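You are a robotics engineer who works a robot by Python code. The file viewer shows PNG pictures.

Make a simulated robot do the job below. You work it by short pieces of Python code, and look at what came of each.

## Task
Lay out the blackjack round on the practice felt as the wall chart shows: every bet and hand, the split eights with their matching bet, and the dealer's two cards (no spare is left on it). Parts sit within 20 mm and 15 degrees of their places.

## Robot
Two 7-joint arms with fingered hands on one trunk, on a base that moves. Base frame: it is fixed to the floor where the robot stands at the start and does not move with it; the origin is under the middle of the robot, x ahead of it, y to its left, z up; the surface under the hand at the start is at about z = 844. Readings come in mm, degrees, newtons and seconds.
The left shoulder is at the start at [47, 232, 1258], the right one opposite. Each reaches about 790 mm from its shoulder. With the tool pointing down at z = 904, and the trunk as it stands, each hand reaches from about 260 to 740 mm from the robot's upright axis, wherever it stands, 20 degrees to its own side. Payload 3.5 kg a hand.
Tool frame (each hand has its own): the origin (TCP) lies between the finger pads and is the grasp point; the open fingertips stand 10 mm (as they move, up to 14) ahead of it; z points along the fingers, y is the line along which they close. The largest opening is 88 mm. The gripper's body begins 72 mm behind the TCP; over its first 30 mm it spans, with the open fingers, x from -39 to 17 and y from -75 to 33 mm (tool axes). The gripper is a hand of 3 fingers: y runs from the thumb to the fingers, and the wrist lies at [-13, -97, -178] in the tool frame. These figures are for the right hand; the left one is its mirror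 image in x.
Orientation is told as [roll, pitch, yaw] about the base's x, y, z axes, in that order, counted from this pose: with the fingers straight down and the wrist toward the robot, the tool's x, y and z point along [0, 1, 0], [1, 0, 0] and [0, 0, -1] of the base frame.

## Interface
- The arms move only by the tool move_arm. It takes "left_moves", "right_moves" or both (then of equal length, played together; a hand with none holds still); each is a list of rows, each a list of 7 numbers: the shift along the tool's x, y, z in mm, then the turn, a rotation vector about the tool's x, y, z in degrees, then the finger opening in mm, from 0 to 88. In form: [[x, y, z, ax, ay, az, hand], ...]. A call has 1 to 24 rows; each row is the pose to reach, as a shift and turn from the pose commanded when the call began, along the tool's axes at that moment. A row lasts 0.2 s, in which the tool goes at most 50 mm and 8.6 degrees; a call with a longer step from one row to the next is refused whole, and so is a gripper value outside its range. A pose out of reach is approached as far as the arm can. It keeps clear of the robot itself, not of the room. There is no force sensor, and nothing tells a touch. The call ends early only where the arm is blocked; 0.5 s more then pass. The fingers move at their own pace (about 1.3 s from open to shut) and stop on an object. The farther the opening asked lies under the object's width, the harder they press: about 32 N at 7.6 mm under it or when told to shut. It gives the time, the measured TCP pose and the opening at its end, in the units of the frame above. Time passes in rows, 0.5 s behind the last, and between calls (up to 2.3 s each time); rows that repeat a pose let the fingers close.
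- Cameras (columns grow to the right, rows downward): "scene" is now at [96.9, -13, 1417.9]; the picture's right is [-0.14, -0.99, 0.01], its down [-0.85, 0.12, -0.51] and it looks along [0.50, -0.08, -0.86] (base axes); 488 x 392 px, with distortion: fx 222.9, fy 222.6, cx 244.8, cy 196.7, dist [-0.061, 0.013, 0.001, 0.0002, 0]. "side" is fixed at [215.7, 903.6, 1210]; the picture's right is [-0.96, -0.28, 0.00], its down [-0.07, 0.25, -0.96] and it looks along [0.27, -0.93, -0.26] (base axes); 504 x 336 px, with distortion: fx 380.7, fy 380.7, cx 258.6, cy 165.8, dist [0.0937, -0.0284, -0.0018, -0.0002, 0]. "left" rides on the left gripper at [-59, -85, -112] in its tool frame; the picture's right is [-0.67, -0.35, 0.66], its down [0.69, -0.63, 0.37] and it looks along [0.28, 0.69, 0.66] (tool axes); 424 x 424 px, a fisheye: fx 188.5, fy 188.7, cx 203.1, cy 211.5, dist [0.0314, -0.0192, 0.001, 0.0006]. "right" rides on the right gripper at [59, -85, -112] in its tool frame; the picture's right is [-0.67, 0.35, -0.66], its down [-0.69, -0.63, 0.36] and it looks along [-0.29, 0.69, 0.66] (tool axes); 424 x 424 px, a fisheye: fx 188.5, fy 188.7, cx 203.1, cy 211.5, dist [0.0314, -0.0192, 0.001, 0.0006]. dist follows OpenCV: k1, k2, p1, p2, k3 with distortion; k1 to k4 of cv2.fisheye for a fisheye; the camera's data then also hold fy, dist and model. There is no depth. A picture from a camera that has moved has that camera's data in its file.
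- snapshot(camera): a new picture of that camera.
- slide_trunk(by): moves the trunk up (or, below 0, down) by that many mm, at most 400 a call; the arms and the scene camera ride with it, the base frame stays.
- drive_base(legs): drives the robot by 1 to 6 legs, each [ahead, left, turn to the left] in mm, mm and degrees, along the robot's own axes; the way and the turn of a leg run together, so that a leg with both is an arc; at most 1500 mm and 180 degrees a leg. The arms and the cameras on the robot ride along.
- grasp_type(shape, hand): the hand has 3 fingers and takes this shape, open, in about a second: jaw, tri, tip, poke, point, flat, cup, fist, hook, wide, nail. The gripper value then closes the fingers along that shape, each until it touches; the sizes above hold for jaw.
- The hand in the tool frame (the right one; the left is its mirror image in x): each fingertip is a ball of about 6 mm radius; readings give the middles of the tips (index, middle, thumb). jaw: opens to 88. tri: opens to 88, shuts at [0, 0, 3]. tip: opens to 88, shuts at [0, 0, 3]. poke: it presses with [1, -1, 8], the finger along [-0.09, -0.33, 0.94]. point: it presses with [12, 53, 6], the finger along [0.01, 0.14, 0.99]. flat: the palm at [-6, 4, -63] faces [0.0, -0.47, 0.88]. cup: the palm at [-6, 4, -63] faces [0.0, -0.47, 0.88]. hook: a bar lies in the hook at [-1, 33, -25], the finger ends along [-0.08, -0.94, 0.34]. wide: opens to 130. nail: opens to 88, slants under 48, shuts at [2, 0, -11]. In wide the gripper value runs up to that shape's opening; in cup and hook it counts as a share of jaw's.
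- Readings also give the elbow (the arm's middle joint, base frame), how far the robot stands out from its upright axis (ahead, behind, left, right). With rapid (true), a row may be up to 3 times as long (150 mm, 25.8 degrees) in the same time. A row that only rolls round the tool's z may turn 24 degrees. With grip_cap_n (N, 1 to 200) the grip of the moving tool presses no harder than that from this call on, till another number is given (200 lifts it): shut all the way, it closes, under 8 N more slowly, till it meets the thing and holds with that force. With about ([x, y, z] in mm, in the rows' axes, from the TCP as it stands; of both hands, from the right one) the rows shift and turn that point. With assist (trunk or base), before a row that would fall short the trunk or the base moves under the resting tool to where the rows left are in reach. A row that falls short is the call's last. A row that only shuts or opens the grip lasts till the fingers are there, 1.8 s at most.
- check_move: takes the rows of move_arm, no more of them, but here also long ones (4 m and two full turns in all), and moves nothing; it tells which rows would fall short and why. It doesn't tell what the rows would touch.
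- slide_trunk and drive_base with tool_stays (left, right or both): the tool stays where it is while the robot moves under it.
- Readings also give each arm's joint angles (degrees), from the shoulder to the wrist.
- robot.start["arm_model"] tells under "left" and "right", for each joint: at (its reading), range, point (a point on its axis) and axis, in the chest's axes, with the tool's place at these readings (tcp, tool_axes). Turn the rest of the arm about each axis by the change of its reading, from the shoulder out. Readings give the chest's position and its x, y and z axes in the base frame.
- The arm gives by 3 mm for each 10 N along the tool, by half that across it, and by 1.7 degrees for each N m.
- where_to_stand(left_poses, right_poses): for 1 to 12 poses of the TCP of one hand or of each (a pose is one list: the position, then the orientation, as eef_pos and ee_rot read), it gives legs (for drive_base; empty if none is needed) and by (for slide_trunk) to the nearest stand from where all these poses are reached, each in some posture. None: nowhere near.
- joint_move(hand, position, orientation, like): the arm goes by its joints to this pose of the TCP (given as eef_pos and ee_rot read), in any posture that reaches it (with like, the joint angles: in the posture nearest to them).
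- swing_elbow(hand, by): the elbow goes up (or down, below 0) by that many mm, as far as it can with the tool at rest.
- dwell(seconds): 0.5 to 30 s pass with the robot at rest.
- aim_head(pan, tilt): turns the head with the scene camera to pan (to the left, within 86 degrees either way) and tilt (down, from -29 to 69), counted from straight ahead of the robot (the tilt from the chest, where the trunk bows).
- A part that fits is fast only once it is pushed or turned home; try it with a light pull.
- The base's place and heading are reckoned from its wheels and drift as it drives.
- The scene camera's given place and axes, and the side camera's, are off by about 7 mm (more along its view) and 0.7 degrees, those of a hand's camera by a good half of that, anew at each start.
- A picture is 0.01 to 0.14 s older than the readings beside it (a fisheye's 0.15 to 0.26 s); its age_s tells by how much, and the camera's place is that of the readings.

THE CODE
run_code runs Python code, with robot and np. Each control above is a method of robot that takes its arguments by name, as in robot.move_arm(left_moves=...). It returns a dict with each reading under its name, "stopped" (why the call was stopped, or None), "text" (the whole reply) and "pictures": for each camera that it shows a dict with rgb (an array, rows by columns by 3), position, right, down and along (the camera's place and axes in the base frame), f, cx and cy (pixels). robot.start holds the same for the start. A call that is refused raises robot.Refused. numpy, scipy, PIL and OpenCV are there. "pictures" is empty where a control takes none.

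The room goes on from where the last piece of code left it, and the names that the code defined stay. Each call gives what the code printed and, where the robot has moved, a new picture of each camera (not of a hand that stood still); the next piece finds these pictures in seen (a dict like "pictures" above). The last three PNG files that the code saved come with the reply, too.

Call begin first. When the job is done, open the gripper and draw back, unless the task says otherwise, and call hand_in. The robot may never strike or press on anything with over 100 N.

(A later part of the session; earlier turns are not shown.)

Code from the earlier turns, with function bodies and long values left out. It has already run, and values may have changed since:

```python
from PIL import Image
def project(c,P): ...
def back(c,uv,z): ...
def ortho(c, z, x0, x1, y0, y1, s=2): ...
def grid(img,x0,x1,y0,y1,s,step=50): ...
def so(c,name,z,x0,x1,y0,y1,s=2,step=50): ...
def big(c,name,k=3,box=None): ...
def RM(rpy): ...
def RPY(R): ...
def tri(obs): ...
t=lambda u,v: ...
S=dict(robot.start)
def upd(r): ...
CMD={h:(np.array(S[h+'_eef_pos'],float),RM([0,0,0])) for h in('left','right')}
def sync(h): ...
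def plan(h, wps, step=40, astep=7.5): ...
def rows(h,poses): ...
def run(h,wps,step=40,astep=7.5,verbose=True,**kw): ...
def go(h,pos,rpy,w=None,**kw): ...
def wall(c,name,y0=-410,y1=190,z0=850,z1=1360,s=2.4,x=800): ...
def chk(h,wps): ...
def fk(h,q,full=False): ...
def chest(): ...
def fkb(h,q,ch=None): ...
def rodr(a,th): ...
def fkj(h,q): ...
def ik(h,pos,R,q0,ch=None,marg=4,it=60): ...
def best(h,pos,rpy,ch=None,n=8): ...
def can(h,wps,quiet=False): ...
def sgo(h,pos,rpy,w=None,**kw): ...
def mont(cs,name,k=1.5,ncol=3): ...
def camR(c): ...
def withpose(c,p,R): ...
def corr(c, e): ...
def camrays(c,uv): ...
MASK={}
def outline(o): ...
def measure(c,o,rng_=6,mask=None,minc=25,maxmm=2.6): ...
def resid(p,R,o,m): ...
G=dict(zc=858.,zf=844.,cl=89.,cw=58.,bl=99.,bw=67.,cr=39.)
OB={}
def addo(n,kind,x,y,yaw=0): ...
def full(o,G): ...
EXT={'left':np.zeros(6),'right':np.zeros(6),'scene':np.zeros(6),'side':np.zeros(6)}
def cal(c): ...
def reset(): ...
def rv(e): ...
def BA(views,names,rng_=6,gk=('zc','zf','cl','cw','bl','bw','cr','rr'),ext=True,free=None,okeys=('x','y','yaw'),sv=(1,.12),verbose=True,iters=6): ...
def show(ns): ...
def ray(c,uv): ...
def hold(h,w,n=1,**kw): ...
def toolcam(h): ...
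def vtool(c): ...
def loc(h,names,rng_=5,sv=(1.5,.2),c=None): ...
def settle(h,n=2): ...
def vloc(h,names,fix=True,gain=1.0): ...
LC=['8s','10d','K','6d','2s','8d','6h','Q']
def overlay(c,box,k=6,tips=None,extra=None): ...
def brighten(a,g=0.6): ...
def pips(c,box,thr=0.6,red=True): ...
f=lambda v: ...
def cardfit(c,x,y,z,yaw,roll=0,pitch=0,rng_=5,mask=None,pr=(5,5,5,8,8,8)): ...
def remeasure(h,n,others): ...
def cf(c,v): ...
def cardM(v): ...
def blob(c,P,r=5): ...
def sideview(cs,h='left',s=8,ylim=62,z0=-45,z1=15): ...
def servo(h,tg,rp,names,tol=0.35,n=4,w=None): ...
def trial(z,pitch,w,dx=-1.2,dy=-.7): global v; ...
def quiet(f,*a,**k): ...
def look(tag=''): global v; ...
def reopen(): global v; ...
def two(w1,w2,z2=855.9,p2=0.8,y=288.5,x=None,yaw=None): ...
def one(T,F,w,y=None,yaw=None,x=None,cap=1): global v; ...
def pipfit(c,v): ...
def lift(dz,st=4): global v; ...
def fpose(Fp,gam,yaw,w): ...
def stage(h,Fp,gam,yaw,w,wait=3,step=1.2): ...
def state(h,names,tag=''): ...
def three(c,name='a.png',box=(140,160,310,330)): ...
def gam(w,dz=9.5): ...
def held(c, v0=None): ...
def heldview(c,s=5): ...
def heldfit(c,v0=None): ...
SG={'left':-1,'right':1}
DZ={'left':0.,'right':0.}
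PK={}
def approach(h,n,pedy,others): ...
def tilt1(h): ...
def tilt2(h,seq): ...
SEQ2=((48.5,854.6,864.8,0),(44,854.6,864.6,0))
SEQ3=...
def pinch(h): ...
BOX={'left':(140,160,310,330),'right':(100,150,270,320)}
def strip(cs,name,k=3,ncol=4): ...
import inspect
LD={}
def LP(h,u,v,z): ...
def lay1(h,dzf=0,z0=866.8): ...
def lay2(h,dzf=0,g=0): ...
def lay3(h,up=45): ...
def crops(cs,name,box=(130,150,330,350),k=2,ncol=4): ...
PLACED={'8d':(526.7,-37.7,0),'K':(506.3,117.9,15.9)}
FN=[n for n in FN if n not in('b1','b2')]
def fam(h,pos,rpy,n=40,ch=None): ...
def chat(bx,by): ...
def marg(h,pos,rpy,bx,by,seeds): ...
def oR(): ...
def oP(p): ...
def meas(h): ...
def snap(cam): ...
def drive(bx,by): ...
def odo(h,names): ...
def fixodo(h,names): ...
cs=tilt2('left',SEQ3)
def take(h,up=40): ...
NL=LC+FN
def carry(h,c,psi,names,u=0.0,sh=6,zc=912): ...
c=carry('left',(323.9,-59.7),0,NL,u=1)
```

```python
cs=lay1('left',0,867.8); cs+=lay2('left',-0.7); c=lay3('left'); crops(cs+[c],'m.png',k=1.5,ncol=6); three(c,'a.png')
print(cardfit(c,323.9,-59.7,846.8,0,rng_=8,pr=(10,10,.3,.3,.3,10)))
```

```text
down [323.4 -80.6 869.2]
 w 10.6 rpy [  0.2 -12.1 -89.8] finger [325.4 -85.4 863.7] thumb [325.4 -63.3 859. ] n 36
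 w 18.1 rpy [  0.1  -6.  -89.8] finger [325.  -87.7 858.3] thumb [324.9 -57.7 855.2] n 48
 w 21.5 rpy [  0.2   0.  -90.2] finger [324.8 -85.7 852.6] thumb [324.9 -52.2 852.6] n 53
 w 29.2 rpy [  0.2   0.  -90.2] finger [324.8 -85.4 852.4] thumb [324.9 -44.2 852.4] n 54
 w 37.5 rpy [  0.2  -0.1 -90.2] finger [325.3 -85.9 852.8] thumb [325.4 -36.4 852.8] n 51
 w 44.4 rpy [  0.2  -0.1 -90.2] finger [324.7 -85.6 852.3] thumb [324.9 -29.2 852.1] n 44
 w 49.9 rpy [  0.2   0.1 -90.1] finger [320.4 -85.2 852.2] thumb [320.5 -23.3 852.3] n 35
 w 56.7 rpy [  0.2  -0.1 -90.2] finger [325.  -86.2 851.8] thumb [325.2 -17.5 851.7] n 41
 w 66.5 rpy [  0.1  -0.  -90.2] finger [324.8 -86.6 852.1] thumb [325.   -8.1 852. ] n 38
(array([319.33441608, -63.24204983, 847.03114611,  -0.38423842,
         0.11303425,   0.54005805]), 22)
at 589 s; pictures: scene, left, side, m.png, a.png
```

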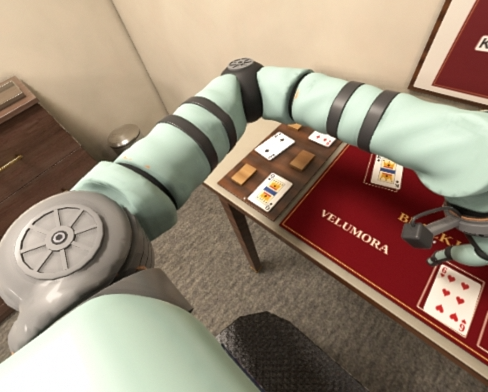

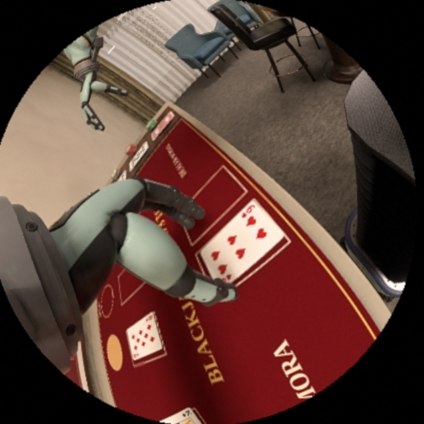

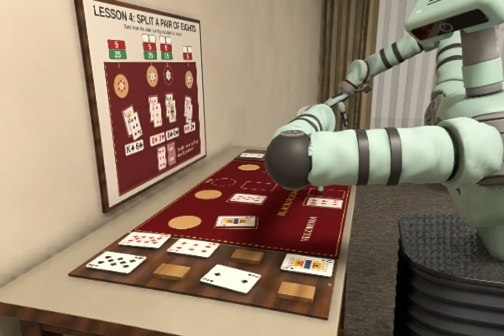

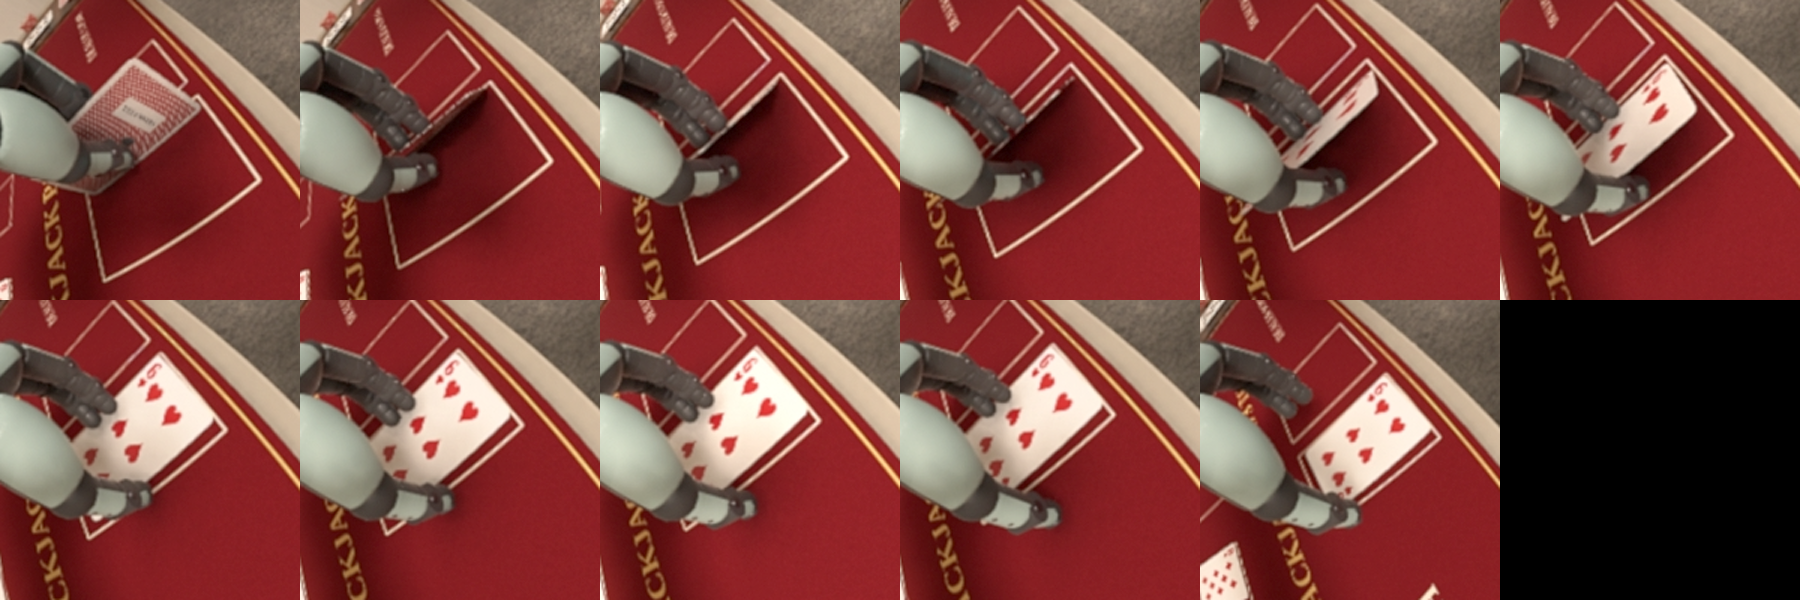

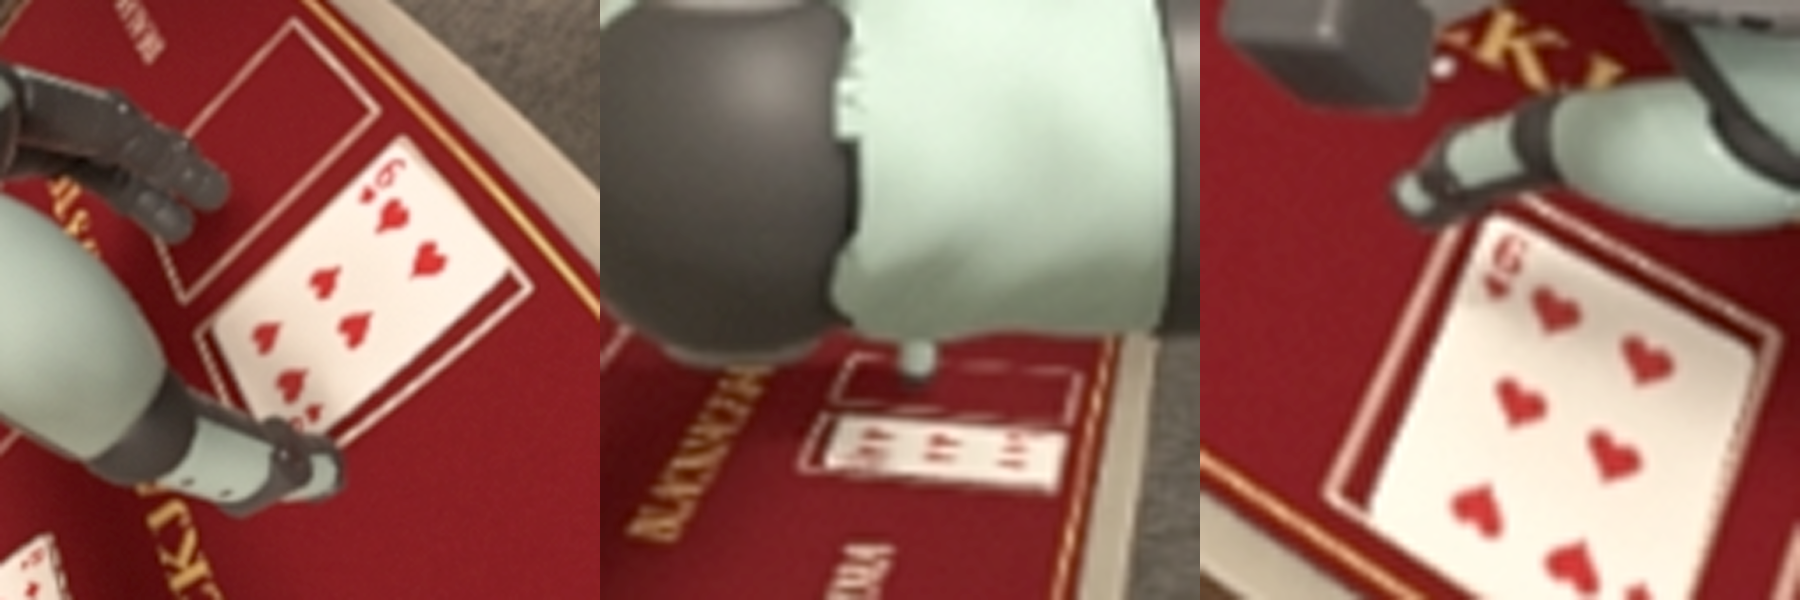

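```python
PLACED['6h']=(319.3,-63.2,.5); FN.remove('dl')
for n,(x,y,a) in PLACED.items(): OB[n+'P']=dict(kind='card',x=x,y=y,yaw=a,z=846.9)
PN=[n+'P' for n in PLACED]; NL=LC+FN+PN
sgo('left',[400,60,935],[0,0,-90],64,step=25,verbose=False); c1=vloc('left',NL)[2]
sgo('left',[480,180,935],[0,0,-90],64,step=25,verbose=False); c2=vloc('left',NL)[2]
drive(5,40); c3=fixodo('left',NL)
BA([c1,c2,c3],NL,3,gk=(),ext=False,free=PN); print([OB[n] for n in PN])
show([c1,c2,c3],NL,'m.png') if False else None
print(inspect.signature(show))
```

```text
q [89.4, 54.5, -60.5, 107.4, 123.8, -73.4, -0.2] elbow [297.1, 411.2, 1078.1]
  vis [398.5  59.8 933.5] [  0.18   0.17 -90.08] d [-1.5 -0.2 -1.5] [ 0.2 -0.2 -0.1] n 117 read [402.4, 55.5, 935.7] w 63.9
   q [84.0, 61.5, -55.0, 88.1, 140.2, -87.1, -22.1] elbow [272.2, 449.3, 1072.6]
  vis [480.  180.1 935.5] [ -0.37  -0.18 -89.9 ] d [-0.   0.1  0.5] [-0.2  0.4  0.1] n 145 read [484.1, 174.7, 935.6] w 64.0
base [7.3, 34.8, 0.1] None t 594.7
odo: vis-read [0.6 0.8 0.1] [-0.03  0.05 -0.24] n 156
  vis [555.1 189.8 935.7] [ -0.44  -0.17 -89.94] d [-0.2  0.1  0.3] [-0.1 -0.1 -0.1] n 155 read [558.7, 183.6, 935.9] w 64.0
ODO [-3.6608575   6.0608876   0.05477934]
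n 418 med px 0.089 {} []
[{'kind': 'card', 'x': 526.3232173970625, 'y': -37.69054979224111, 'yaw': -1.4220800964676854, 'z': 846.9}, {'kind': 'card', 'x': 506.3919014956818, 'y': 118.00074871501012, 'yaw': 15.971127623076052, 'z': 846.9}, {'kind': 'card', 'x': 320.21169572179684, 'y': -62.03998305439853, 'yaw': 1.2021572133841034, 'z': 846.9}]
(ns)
at 596 s; pictures: scene, right, left, side
```

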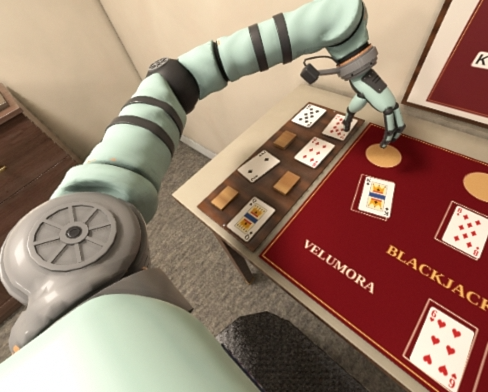

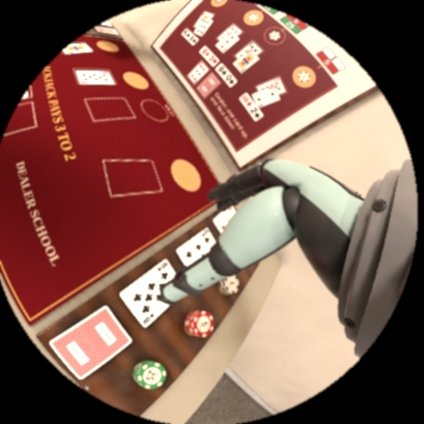

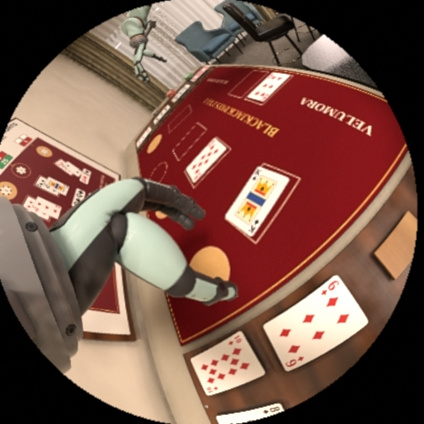

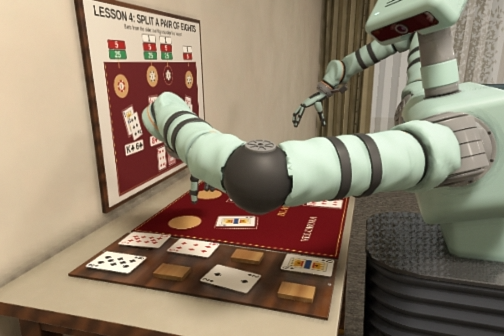

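```python
sgo('left',[640,278,915],[0,-1.8,-88],64,step=25,verbose=False); vloc('left',NL)
c=approach('left','10d',283.5,NL); cs=[c]+tilt1('left')+tilt2('left',SEQ2); crops(cs,'m.png',ncol=3); three(cs[-1],'a.png'); print(S['left_joint angles'])
```

```text
q [85.2, 53.9, -52.9, 53.0, 147.9, -102.6, -39.9] elbow [368.5, 426.5, 1061.4]
  vis [638.9 280.4 914.1] [ -0.22  -1.96 -88.12] d [-1.1  2.4 -0.9] [-0.2  0.2 -0.1] n 166 read [642.7, 274.6, 914.9] w 64.0
straddle [646.1 288.2 858.4] [ -0.1  -1.9 -89.8] elbow [371.2, 412.8, 1033.2]
 w 56.7 rpy [ -0.2  -1.9 -89.8] finger [646.5 253.6 856. ] thumb [646.3 322.3 853.7] n 120
 w 51.3 rpy [ -0.2  -1.9 -89.8] finger [646.1 253.8 856.7] thumb [645.9 317.1 854.6] n 123
 w 47.6 rpy [  0.2  -0.1 -90.3] finger [645.7 254.2 855. ] thumb [646.  313.8 854.8] n 122
 w 48.1 rpy [  0.1   9.5 -90.4] finger [645.1 254.5 854.5] thumb [645.4 313.8 864.5] n 139
 w 44.4 rpy [  0.1  10.1 -90.4] finger [645.6 254.1 854.3] thumb [645.9 309.7 864.3] n 146
[86.4, 49.7, -59.7, 51.6, 137.8, -99.9, -41.7]
at 617 s; pictures: scene, left, side, m.png, a.png
```

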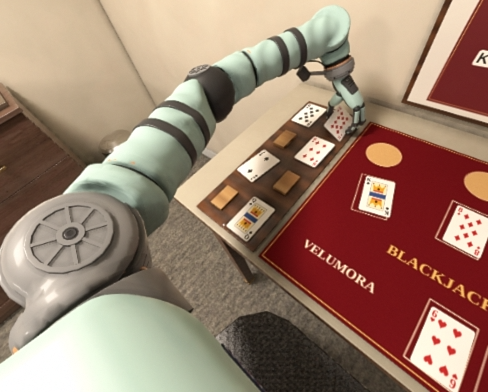

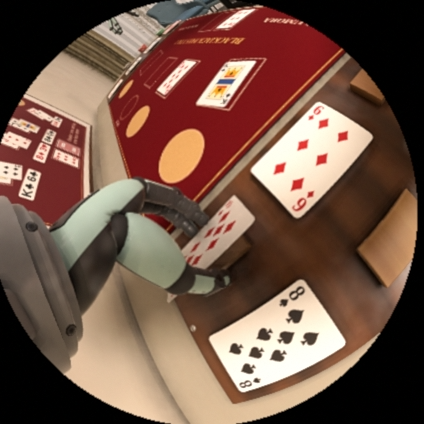

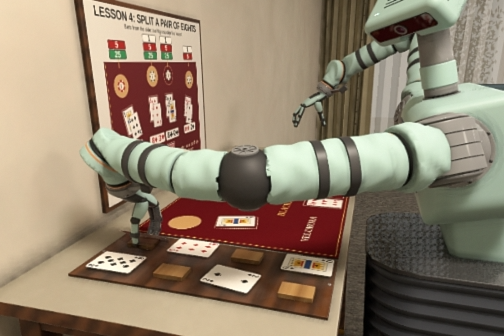

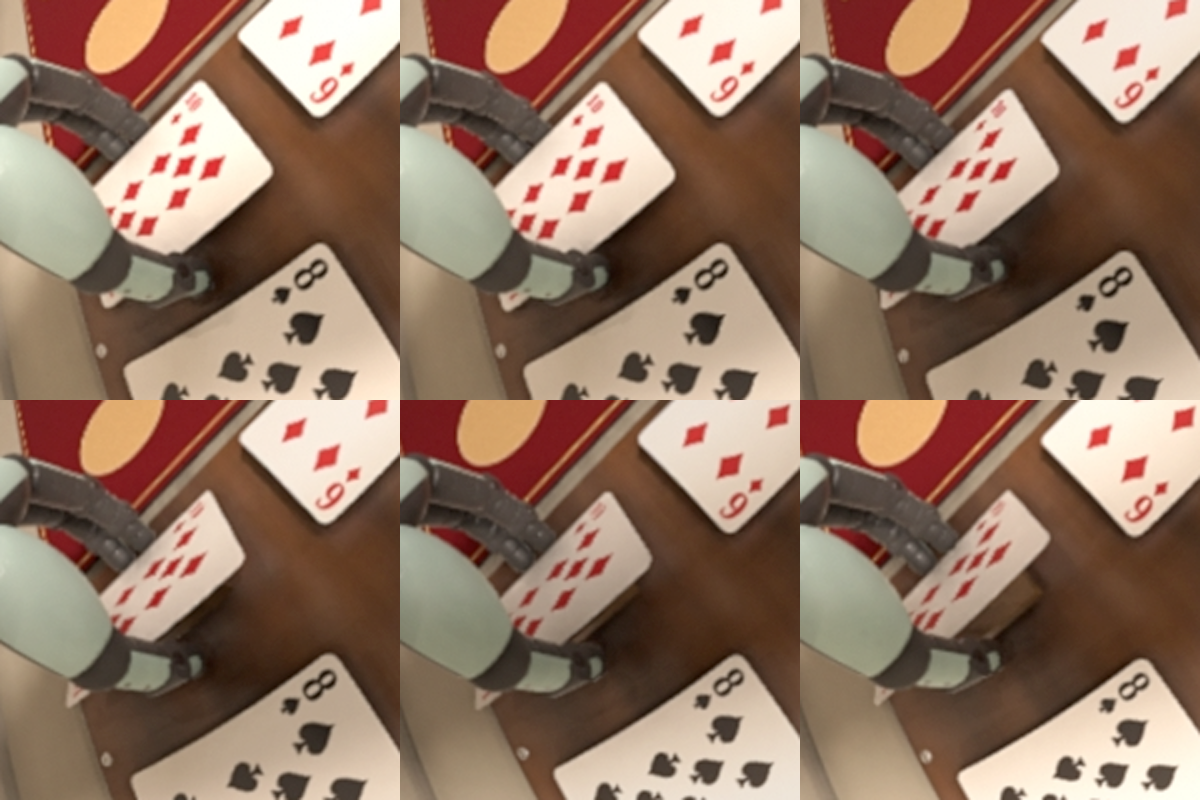

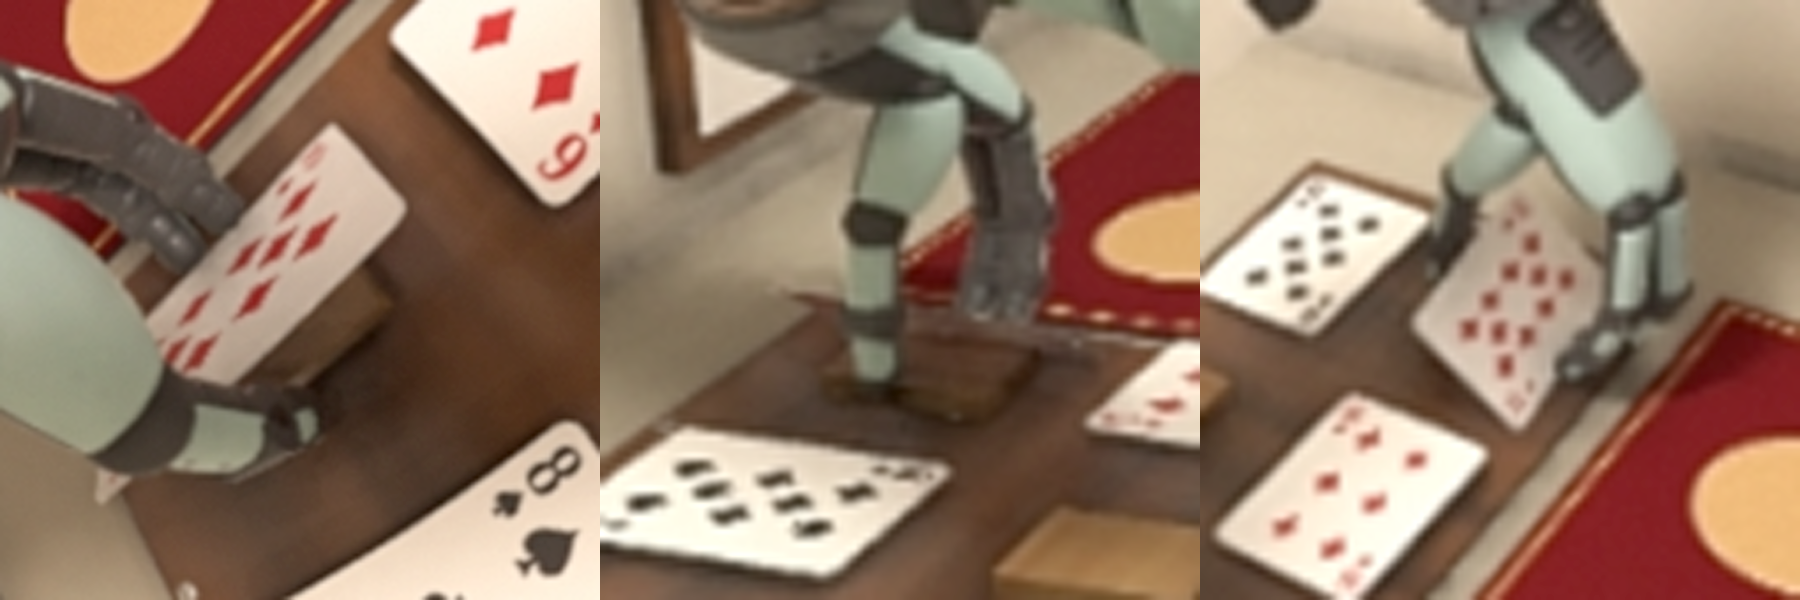

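```python
cs=tilt2('left',SEQ3); c=take('left',50); LC.remove('10d'); NL=LC+FN+PN
crops(cs+[c],'m.png',k=1.5,ncol=5); three(c,'a.png'); Image.fromarray(heldview(c)).save('h.png')
```

```text
w 40.7 rpy [ -0.3  10.5 -90.5] finger [645.4 254.1 853.8] thumb [645.8 305.9 863.4] n 148
 w 36.2 rpy [ -0.1  11.6 -90.4] finger [645.  254.  854.3] thumb [645.4 301.2 863.9] n 155
 w 31.1 rpy [ -0.1  12.3 -90.4] finger [645.  254.5 854.3] thumb [645.3 296.6 863.5] n 164
 w 26.8 rpy [ -0.2  13.5 -90.4] finger [645.5 254.7 855.1] thumb [645.8 292.5 864.2] n 172
 w 23.9 rpy [ -0.2  14.3 -90.4] finger [645.5 254.2 854.3] thumb [645.8 288.9 863.2] n 172
 w 19.8 rpy [ -0.2  14.3 -90.5] finger [645.6 254.6 855.2] thumb [645.9 285.4 863. ] n 173
 w 16.0 rpy [ -0.2  11.6 -90.4] finger [646.1 255.4 858.4] thumb [646.3 282.9 864. ] n 165
 w 12.7 rpy [ -0.    5.9 -90.4] finger [646.  255.3 862.9] thumb [646.2 279.9 865.4] n 132
 w 10.0 rpy [ -0.3   0.1 -90.5] finger [645.4 254.2 864.7] thumb [645.6 276.2 864.8] n 121
 w 0.3 rpy [ -0.3   0.1 -90.5] finger [645.2 256.  865.2] thumb [645.3 268.3 865.2] n 121
[[-8.2, 3.4, 3.1], [7.9, 5.1, 2.7], [-0.5, -5.0, 3.3]]
depth 20.220315441027083
 w 0.3 rpy [ -0.3   0.2 -90.4] finger [645.8 255.3 915.1] thumb [645.9 267.6 915.1] n 152
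at 637 s; pictures: scene, left, side, m.png, a.png, h.png
```

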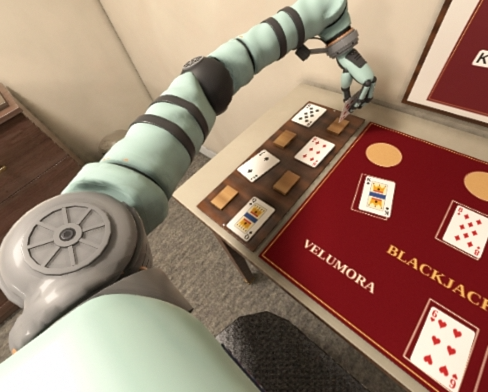

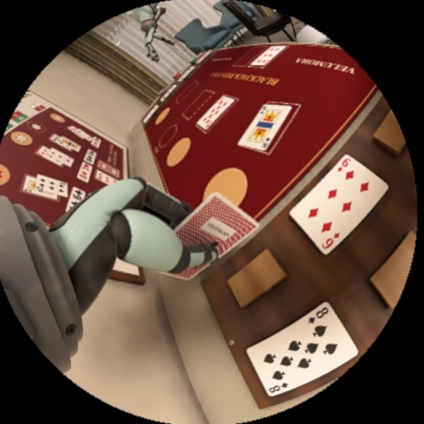

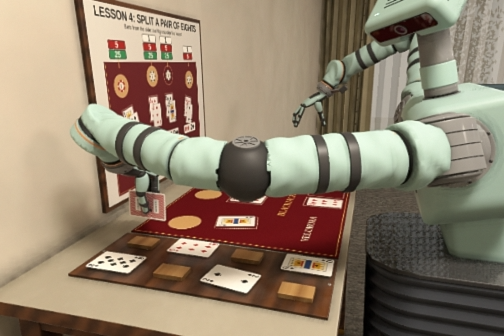

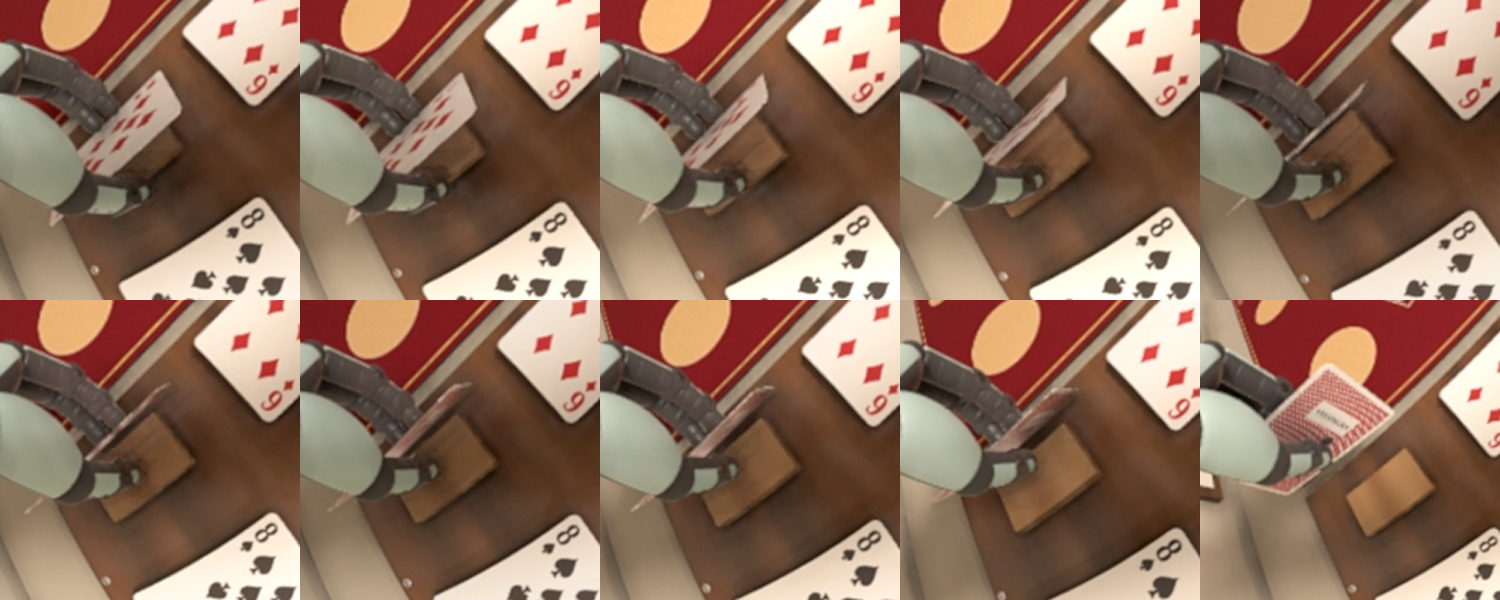

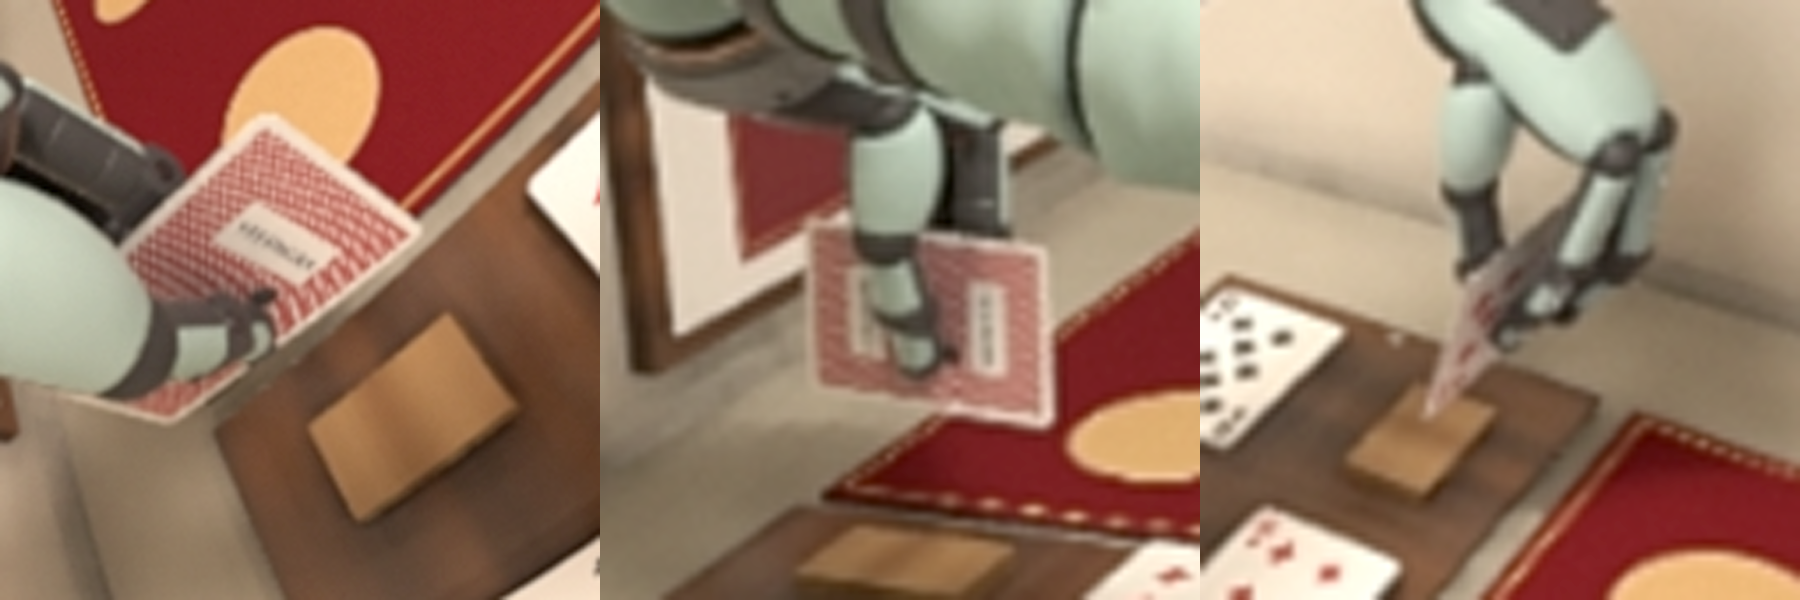

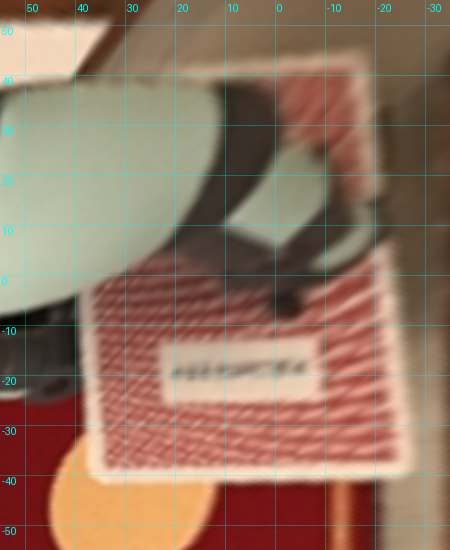

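```python
sgo('left',[540,100,925],[0,-3,-92],0,step=25,verbose=False)
drive(5,-140); fixodo('left',NL)
sgo('left',[500,-200,925],[0,-3,-98],0,step=25,verbose=False); c1=vloc('left',NL)[2]
c=carry('left',(502.6,-315.4),-13.7,NL,u=-2.5); three(c,'a.png'); print(OB['c3'],OB['c4'],OB['b4'],OB['c2'])
```

```text
q [86.3, 52.3, -57.6, 91.3, 132.0, -78.7, -16.9] elbow [372.3, 421.8, 1059.1]
base [3.2, -136.9, -0.3] None t 641.4
odo: vis-read [-0.2 -1.5 -0.4] [-0.22 -0.22 -0.01] n 146
  vis [536.4 -75.5 923.2] [  0.12  -2.93 -92.27] d [-0.  -0.2 -0.3] [-0.1 -0.2 -0.1] n 146 read [540.3, -79.6, 923.4] w 0.3
ODO [-3.83206523  4.37879082  0.14022867]
   q [92.8, 35.7, -61.4, 87.8, 125.0, -75.0, -9.5] elbow [403.1, 158.9, 1059.5]
  vis [ 499.7 -199.4  922.8] [ -0.23  -3.11 -97.73] d [-0.3  0.6 -2.2] [-0.1  0.2  0.3] n 77 read [502.8, -204.4, 923.7] w 0.3
elbow [401.7, 23.8, 1049.5] [98.3, 10.9, -60.2, 60.9, 124.1, -75.2, -19.7]
  vis [ 496.  -336.9  881.7] [   0.12  -11.77 -103.83] d [ 0.7 -1.9  1.7] [ 0.2 -0.2 -0.1] n 28 read [499.1, -338.7, 881.9] w 0.3
elbow [397.6, 36.3, 1019.3]
{'kind': 'ring', 'x': 652.0, 'y': -162.0, 'yaw': 0.0} {'kind': 'disc', 'x': 626.0, 'y': -347.0, 'yaw': 0.0} {'kind': 'box', 'x': 502.6148427473811, 'y': -315.39678961449926, 'yaw': -13.664292185943516} {'kind': 'disc', 'x': 646.273154534807, 'y': -39.204768165944714, 'yaw': 0.0}
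at 648 s; pictures: scene, right, left, side, a.png
```

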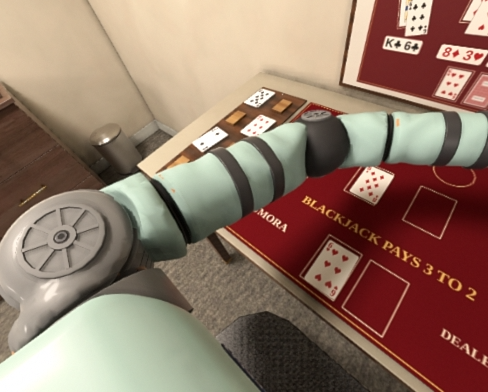

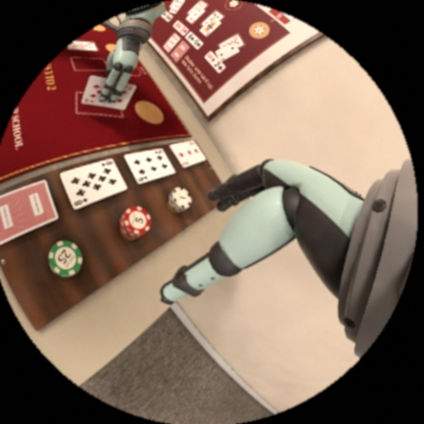

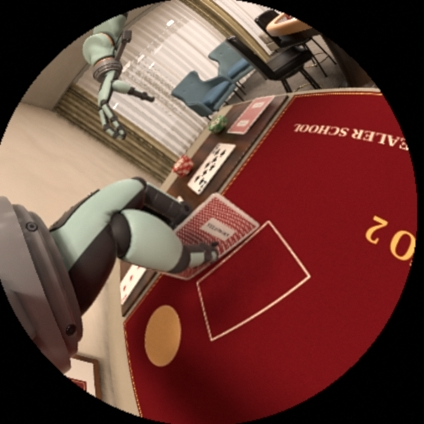

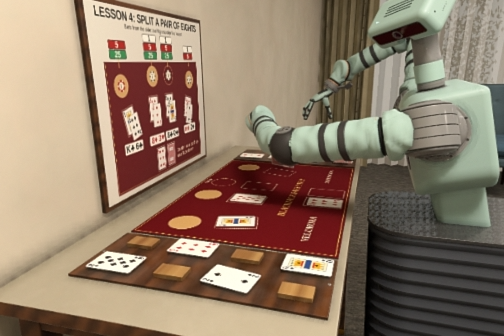

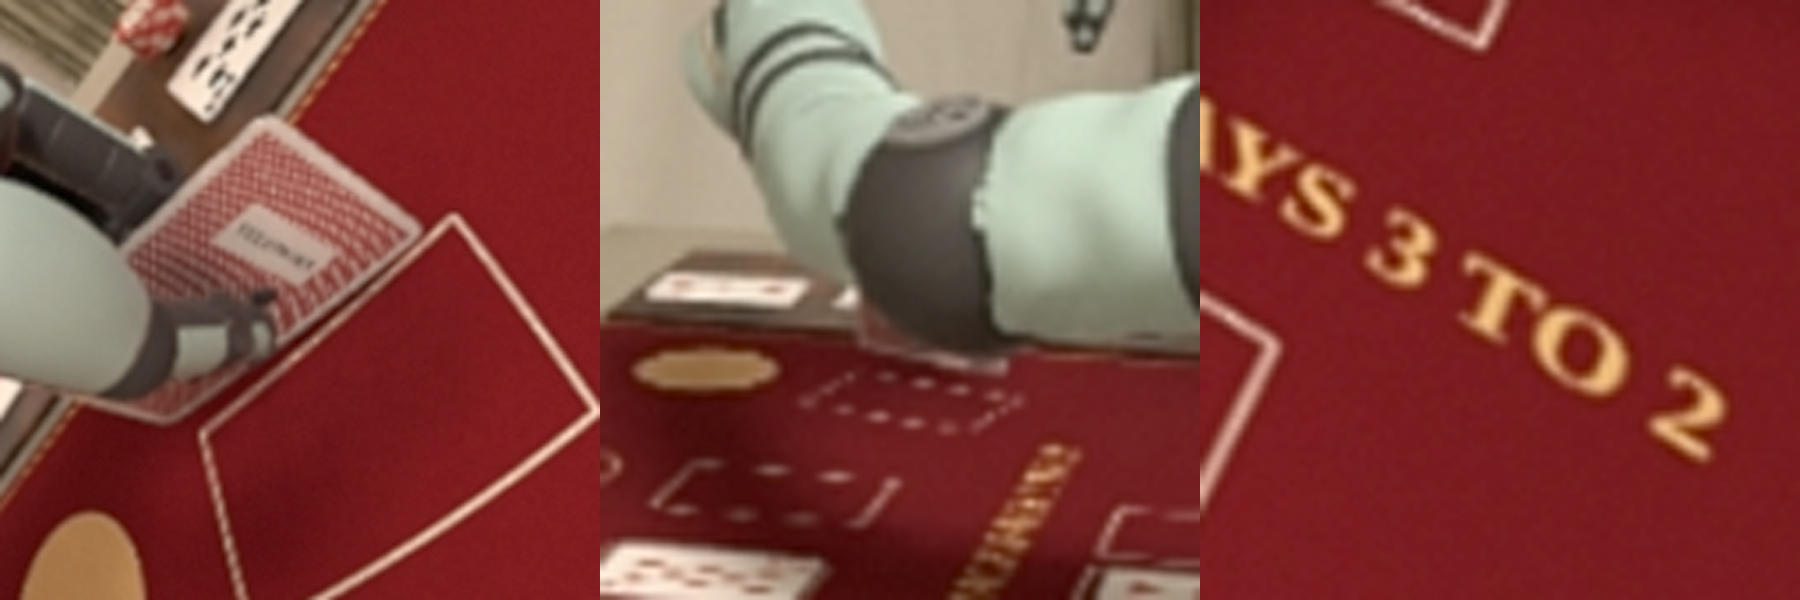

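```python
cr=snap('right')
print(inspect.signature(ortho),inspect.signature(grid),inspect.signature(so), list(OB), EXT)
a=np.array(grid(ortho(cal(c1),857.4,240,720,-640,-280,2),240,720,-640,-280,2,20))
b=np.array(grid(ortho(cal(cr),857.4,240,720,-640,-280,2),240,720,-640,-280,2,20))
Image.fromarray(np.hstack([a,b])).save('o.png')
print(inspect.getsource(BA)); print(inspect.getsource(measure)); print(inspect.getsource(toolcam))
```

```text
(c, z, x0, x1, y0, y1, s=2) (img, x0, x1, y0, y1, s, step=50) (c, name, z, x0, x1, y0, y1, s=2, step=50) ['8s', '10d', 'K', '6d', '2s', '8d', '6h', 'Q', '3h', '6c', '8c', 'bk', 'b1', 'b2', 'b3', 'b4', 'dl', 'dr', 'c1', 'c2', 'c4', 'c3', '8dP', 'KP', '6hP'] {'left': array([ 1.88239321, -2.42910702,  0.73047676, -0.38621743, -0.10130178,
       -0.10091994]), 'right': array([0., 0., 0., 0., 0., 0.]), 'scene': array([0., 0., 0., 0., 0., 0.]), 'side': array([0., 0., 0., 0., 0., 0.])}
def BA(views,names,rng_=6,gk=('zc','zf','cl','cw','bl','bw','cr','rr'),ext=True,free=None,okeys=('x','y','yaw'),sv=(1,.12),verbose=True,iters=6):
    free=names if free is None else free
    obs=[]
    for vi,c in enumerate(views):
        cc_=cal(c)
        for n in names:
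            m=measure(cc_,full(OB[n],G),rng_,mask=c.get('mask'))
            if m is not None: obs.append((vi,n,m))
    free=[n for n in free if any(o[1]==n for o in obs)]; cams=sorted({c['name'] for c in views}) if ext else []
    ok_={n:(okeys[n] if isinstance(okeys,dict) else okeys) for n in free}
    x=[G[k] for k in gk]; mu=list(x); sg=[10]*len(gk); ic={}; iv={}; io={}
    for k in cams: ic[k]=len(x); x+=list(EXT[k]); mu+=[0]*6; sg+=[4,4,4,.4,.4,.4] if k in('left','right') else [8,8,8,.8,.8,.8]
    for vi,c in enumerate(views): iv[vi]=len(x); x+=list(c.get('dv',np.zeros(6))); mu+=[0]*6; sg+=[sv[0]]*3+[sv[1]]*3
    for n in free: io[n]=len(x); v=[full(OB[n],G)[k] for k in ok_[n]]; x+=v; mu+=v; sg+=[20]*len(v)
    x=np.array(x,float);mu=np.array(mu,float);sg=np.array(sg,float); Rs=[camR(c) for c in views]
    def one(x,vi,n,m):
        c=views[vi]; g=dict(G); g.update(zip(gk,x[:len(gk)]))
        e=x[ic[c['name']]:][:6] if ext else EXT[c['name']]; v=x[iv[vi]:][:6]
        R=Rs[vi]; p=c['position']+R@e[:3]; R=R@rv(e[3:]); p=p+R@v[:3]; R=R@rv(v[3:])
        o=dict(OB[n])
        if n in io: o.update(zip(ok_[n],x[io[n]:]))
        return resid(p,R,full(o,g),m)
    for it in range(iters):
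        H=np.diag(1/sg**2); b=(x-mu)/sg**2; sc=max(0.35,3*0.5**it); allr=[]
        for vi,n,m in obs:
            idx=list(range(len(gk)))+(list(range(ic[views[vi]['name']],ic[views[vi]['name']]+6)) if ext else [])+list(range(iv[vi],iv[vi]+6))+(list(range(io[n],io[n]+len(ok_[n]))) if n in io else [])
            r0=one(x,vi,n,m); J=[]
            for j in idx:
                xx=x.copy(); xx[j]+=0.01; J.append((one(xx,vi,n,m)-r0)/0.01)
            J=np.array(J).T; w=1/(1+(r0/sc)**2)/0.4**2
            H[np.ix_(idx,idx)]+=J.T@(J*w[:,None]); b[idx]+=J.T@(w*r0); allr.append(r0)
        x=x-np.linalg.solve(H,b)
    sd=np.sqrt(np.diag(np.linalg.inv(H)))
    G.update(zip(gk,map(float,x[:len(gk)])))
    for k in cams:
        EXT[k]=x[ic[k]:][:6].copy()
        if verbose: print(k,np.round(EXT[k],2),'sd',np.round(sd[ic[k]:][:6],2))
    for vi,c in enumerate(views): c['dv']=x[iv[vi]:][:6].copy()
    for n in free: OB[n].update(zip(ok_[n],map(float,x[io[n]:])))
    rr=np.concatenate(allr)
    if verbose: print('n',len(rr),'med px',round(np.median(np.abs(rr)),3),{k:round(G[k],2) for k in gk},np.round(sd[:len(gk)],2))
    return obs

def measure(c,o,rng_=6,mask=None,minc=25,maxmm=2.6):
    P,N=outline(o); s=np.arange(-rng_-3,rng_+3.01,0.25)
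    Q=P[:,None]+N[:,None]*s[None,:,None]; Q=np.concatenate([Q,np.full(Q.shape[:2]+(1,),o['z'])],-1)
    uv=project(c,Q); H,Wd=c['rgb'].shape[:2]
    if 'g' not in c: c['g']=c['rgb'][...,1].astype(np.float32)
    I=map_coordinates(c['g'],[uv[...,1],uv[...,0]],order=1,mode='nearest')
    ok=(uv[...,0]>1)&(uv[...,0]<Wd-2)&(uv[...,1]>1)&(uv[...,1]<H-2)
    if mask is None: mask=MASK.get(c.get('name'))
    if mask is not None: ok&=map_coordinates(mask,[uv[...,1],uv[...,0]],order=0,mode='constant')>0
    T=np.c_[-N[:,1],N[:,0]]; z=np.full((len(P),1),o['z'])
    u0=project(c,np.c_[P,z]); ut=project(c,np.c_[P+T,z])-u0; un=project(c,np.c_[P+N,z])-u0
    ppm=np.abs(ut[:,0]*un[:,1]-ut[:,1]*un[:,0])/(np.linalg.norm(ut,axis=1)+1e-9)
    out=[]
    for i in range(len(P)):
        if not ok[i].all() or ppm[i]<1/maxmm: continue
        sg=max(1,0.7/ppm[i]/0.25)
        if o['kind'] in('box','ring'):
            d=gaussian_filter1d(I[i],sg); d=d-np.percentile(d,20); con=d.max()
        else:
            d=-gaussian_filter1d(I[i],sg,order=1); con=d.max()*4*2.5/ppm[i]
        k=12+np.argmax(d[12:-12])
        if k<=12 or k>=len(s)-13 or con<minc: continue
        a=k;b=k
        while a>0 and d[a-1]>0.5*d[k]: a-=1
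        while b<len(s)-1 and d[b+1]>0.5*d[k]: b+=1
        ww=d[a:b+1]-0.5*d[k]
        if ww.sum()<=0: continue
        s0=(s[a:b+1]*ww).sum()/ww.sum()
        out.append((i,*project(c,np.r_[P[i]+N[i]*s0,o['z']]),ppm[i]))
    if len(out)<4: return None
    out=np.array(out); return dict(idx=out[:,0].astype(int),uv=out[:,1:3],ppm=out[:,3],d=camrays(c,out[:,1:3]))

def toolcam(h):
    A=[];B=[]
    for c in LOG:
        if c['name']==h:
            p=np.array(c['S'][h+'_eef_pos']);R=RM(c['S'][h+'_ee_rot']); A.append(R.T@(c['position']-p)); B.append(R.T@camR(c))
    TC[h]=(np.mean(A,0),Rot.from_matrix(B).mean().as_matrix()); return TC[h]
at 648 s; pictures: o.png
```

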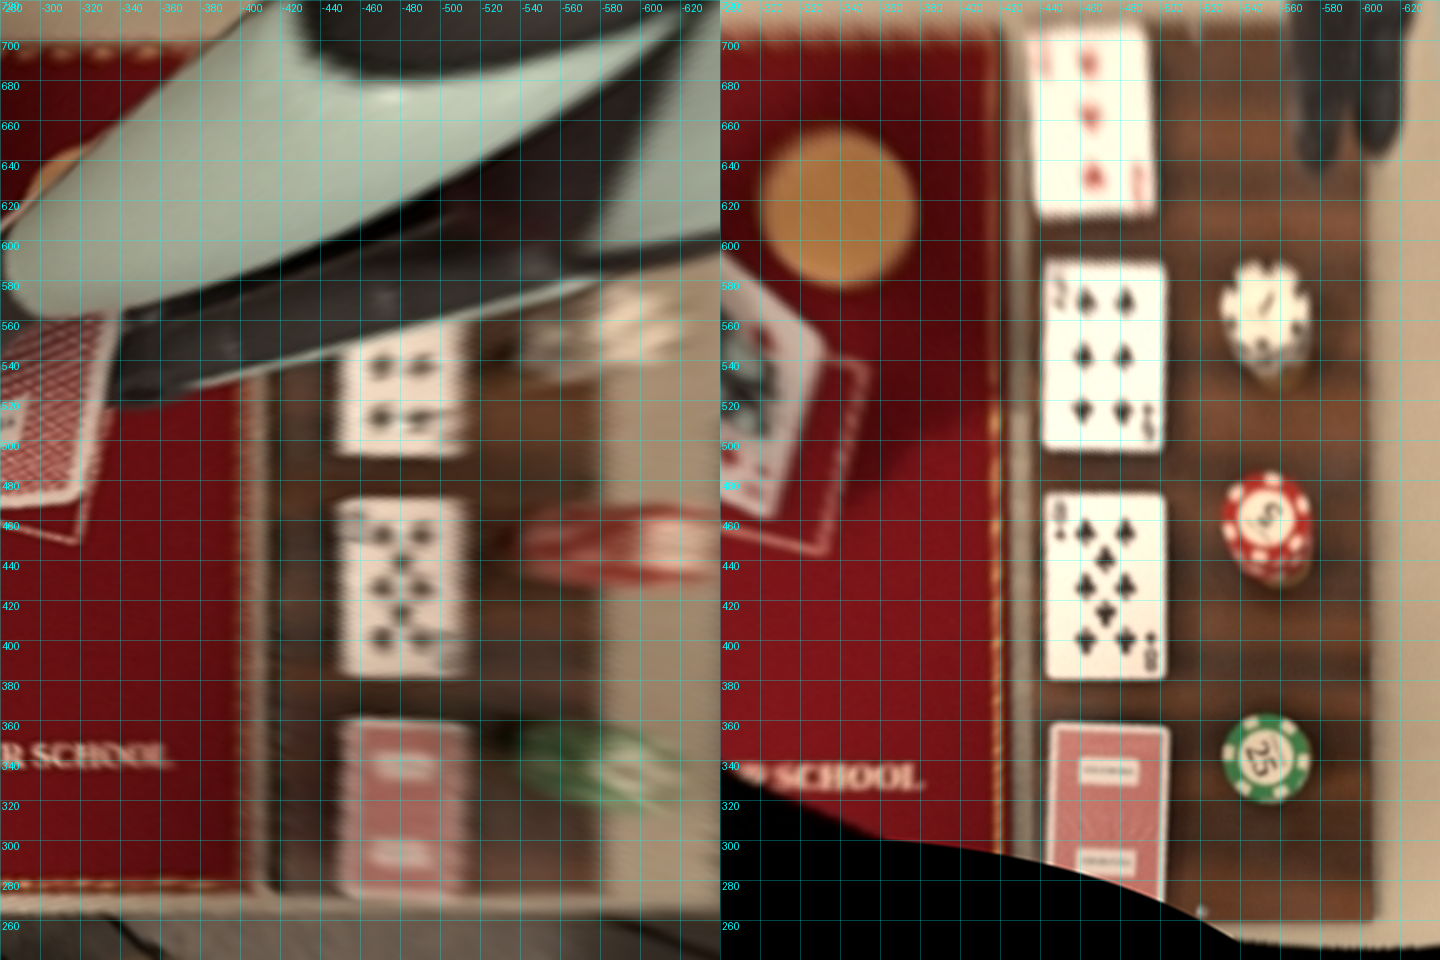

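```python
OB['c4'].update(x=622,y=-345); OB['c3'].update(x=646.5,y=-158.5)
OB['3h'].update(x=652,y=-468,yaw=2); OB['6c'].update(x=537,y=-476,yaw=0); OB['8c'].update(x=426,y=-476,yaw=0); OB['bk'].update(x=315,y=-478,yaw=-1)
print(BOX, {k:v.shape for k,v in MASK.items()})
vs=[c1,c]
for r_ in(6,3): BA(vs,NL+['c4','8c','bk'],r_,gk=(),ext=False,free=['c4','8c'])
print([OB[n] for n in('c4','8c','bk')]); print(vtool(c)[0])
```

```text
{'left': (140, 160, 310, 330), 'right': (100, 150, 270, 320)} {'left': (424, 424), 'right': (424, 424)}
n 149 med px 0.075 {} []
n 171 med px 0.069 {} []
[{'kind': 'disc', 'x': 621.9971083342509, 'y': -344.50548269607674, 'yaw': 0.0}, {'kind': 'card', 'x': 425.8471355751616, 'y': -475.9988389270136, 'yaw': -0.4295612719739654}, {'kind': 'card', 'x': 315, 'y': -478, 'yaw': -1}]
[ 495.96572829 -336.75080108  881.8694546 ]
at 648 s; pictures: none, as the robot has not moved
```

```python
FN+=['c4']; RC=['8c','bk']; NL=LC+FN+PN+['8c']; LD['left']['names']=NL
vloc('left',NL)
cs=lay1('left',0,866.3); cs+=lay2('left',-0.7); c=lay3('left'); crops(cs+[c],'m.png',k=1.5,ncol=6)
v,k=cardfit(c,502.6,-315.4,846.8,-13.7,rng_=8,pr=(10,10,.3,.3,.3,10)); print(v,k)
```

```text
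vis [ 496.  -336.8  881.8] [   0.1   -11.77 -103.83] d [ 0.7 -1.9  1.8] [ 0.2 -0.1 -0.1] n 63 read [499.1, -338.7, 881.8] w 0.3
down [ 495.6 -335.9  867.4]
 w 7.9 rpy [  -0.3  -12.2 -103.8] finger [ 493.6 -339.1  862.4] thumb [ 498.2 -320.2  858.2] n 55
 w 13.3 rpy [  -0.2   -6.1 -103.3] finger [ 493.4 -339.5  856.7] thumb [ 499.2 -315.1  854. ] n 56
 w 18.9 rpy [  -0.2   -0.2 -103.4] finger [ 493.4 -338.7  852.2] thumb [ 500.6 -308.6  852.1] n 55
 w 31.3 rpy [  -0.1   -0.2 -103.4] finger [ 492.6 -341.7  851.3] thumb [ 502.6 -299.6  851.2] n 52
 w 39.5 rpy [  -0.1   -0.1 -103.4] finger [ 493.2 -341.4  851.6] thumb [ 505.1 -291.3  851.5] n 52
 w 45.5 rpy [  -0.1   -0.3 -103.4] finger [ 493.4 -340.9  851.7] thumb [ 506.7 -285.   851.4] n 50
 w 50.9 rpy [  -0.1   -0.4 -103.4] finger [ 493.4 -340.5  851.5] thumb [ 508.  -279.3  851.1] n 46
 w 56.9 rpy [  -0.2   -0.3 -103.3] finger [ 493.7 -340.9  851.7] thumb [ 509.6 -273.9  851.4] n 44
 w 66.1 rpy [  -0.1   -0.3 -103.5] finger [ 493.5 -339.6  852.6] thumb [ 511.8 -263.7  852.2] n 50
[ 503.37210926 -310.04223887  847.10574534   -0.49915429    0.02850473
  -12.90021928] 19
at 668 s; pictures: scene, left, side, m.png
```

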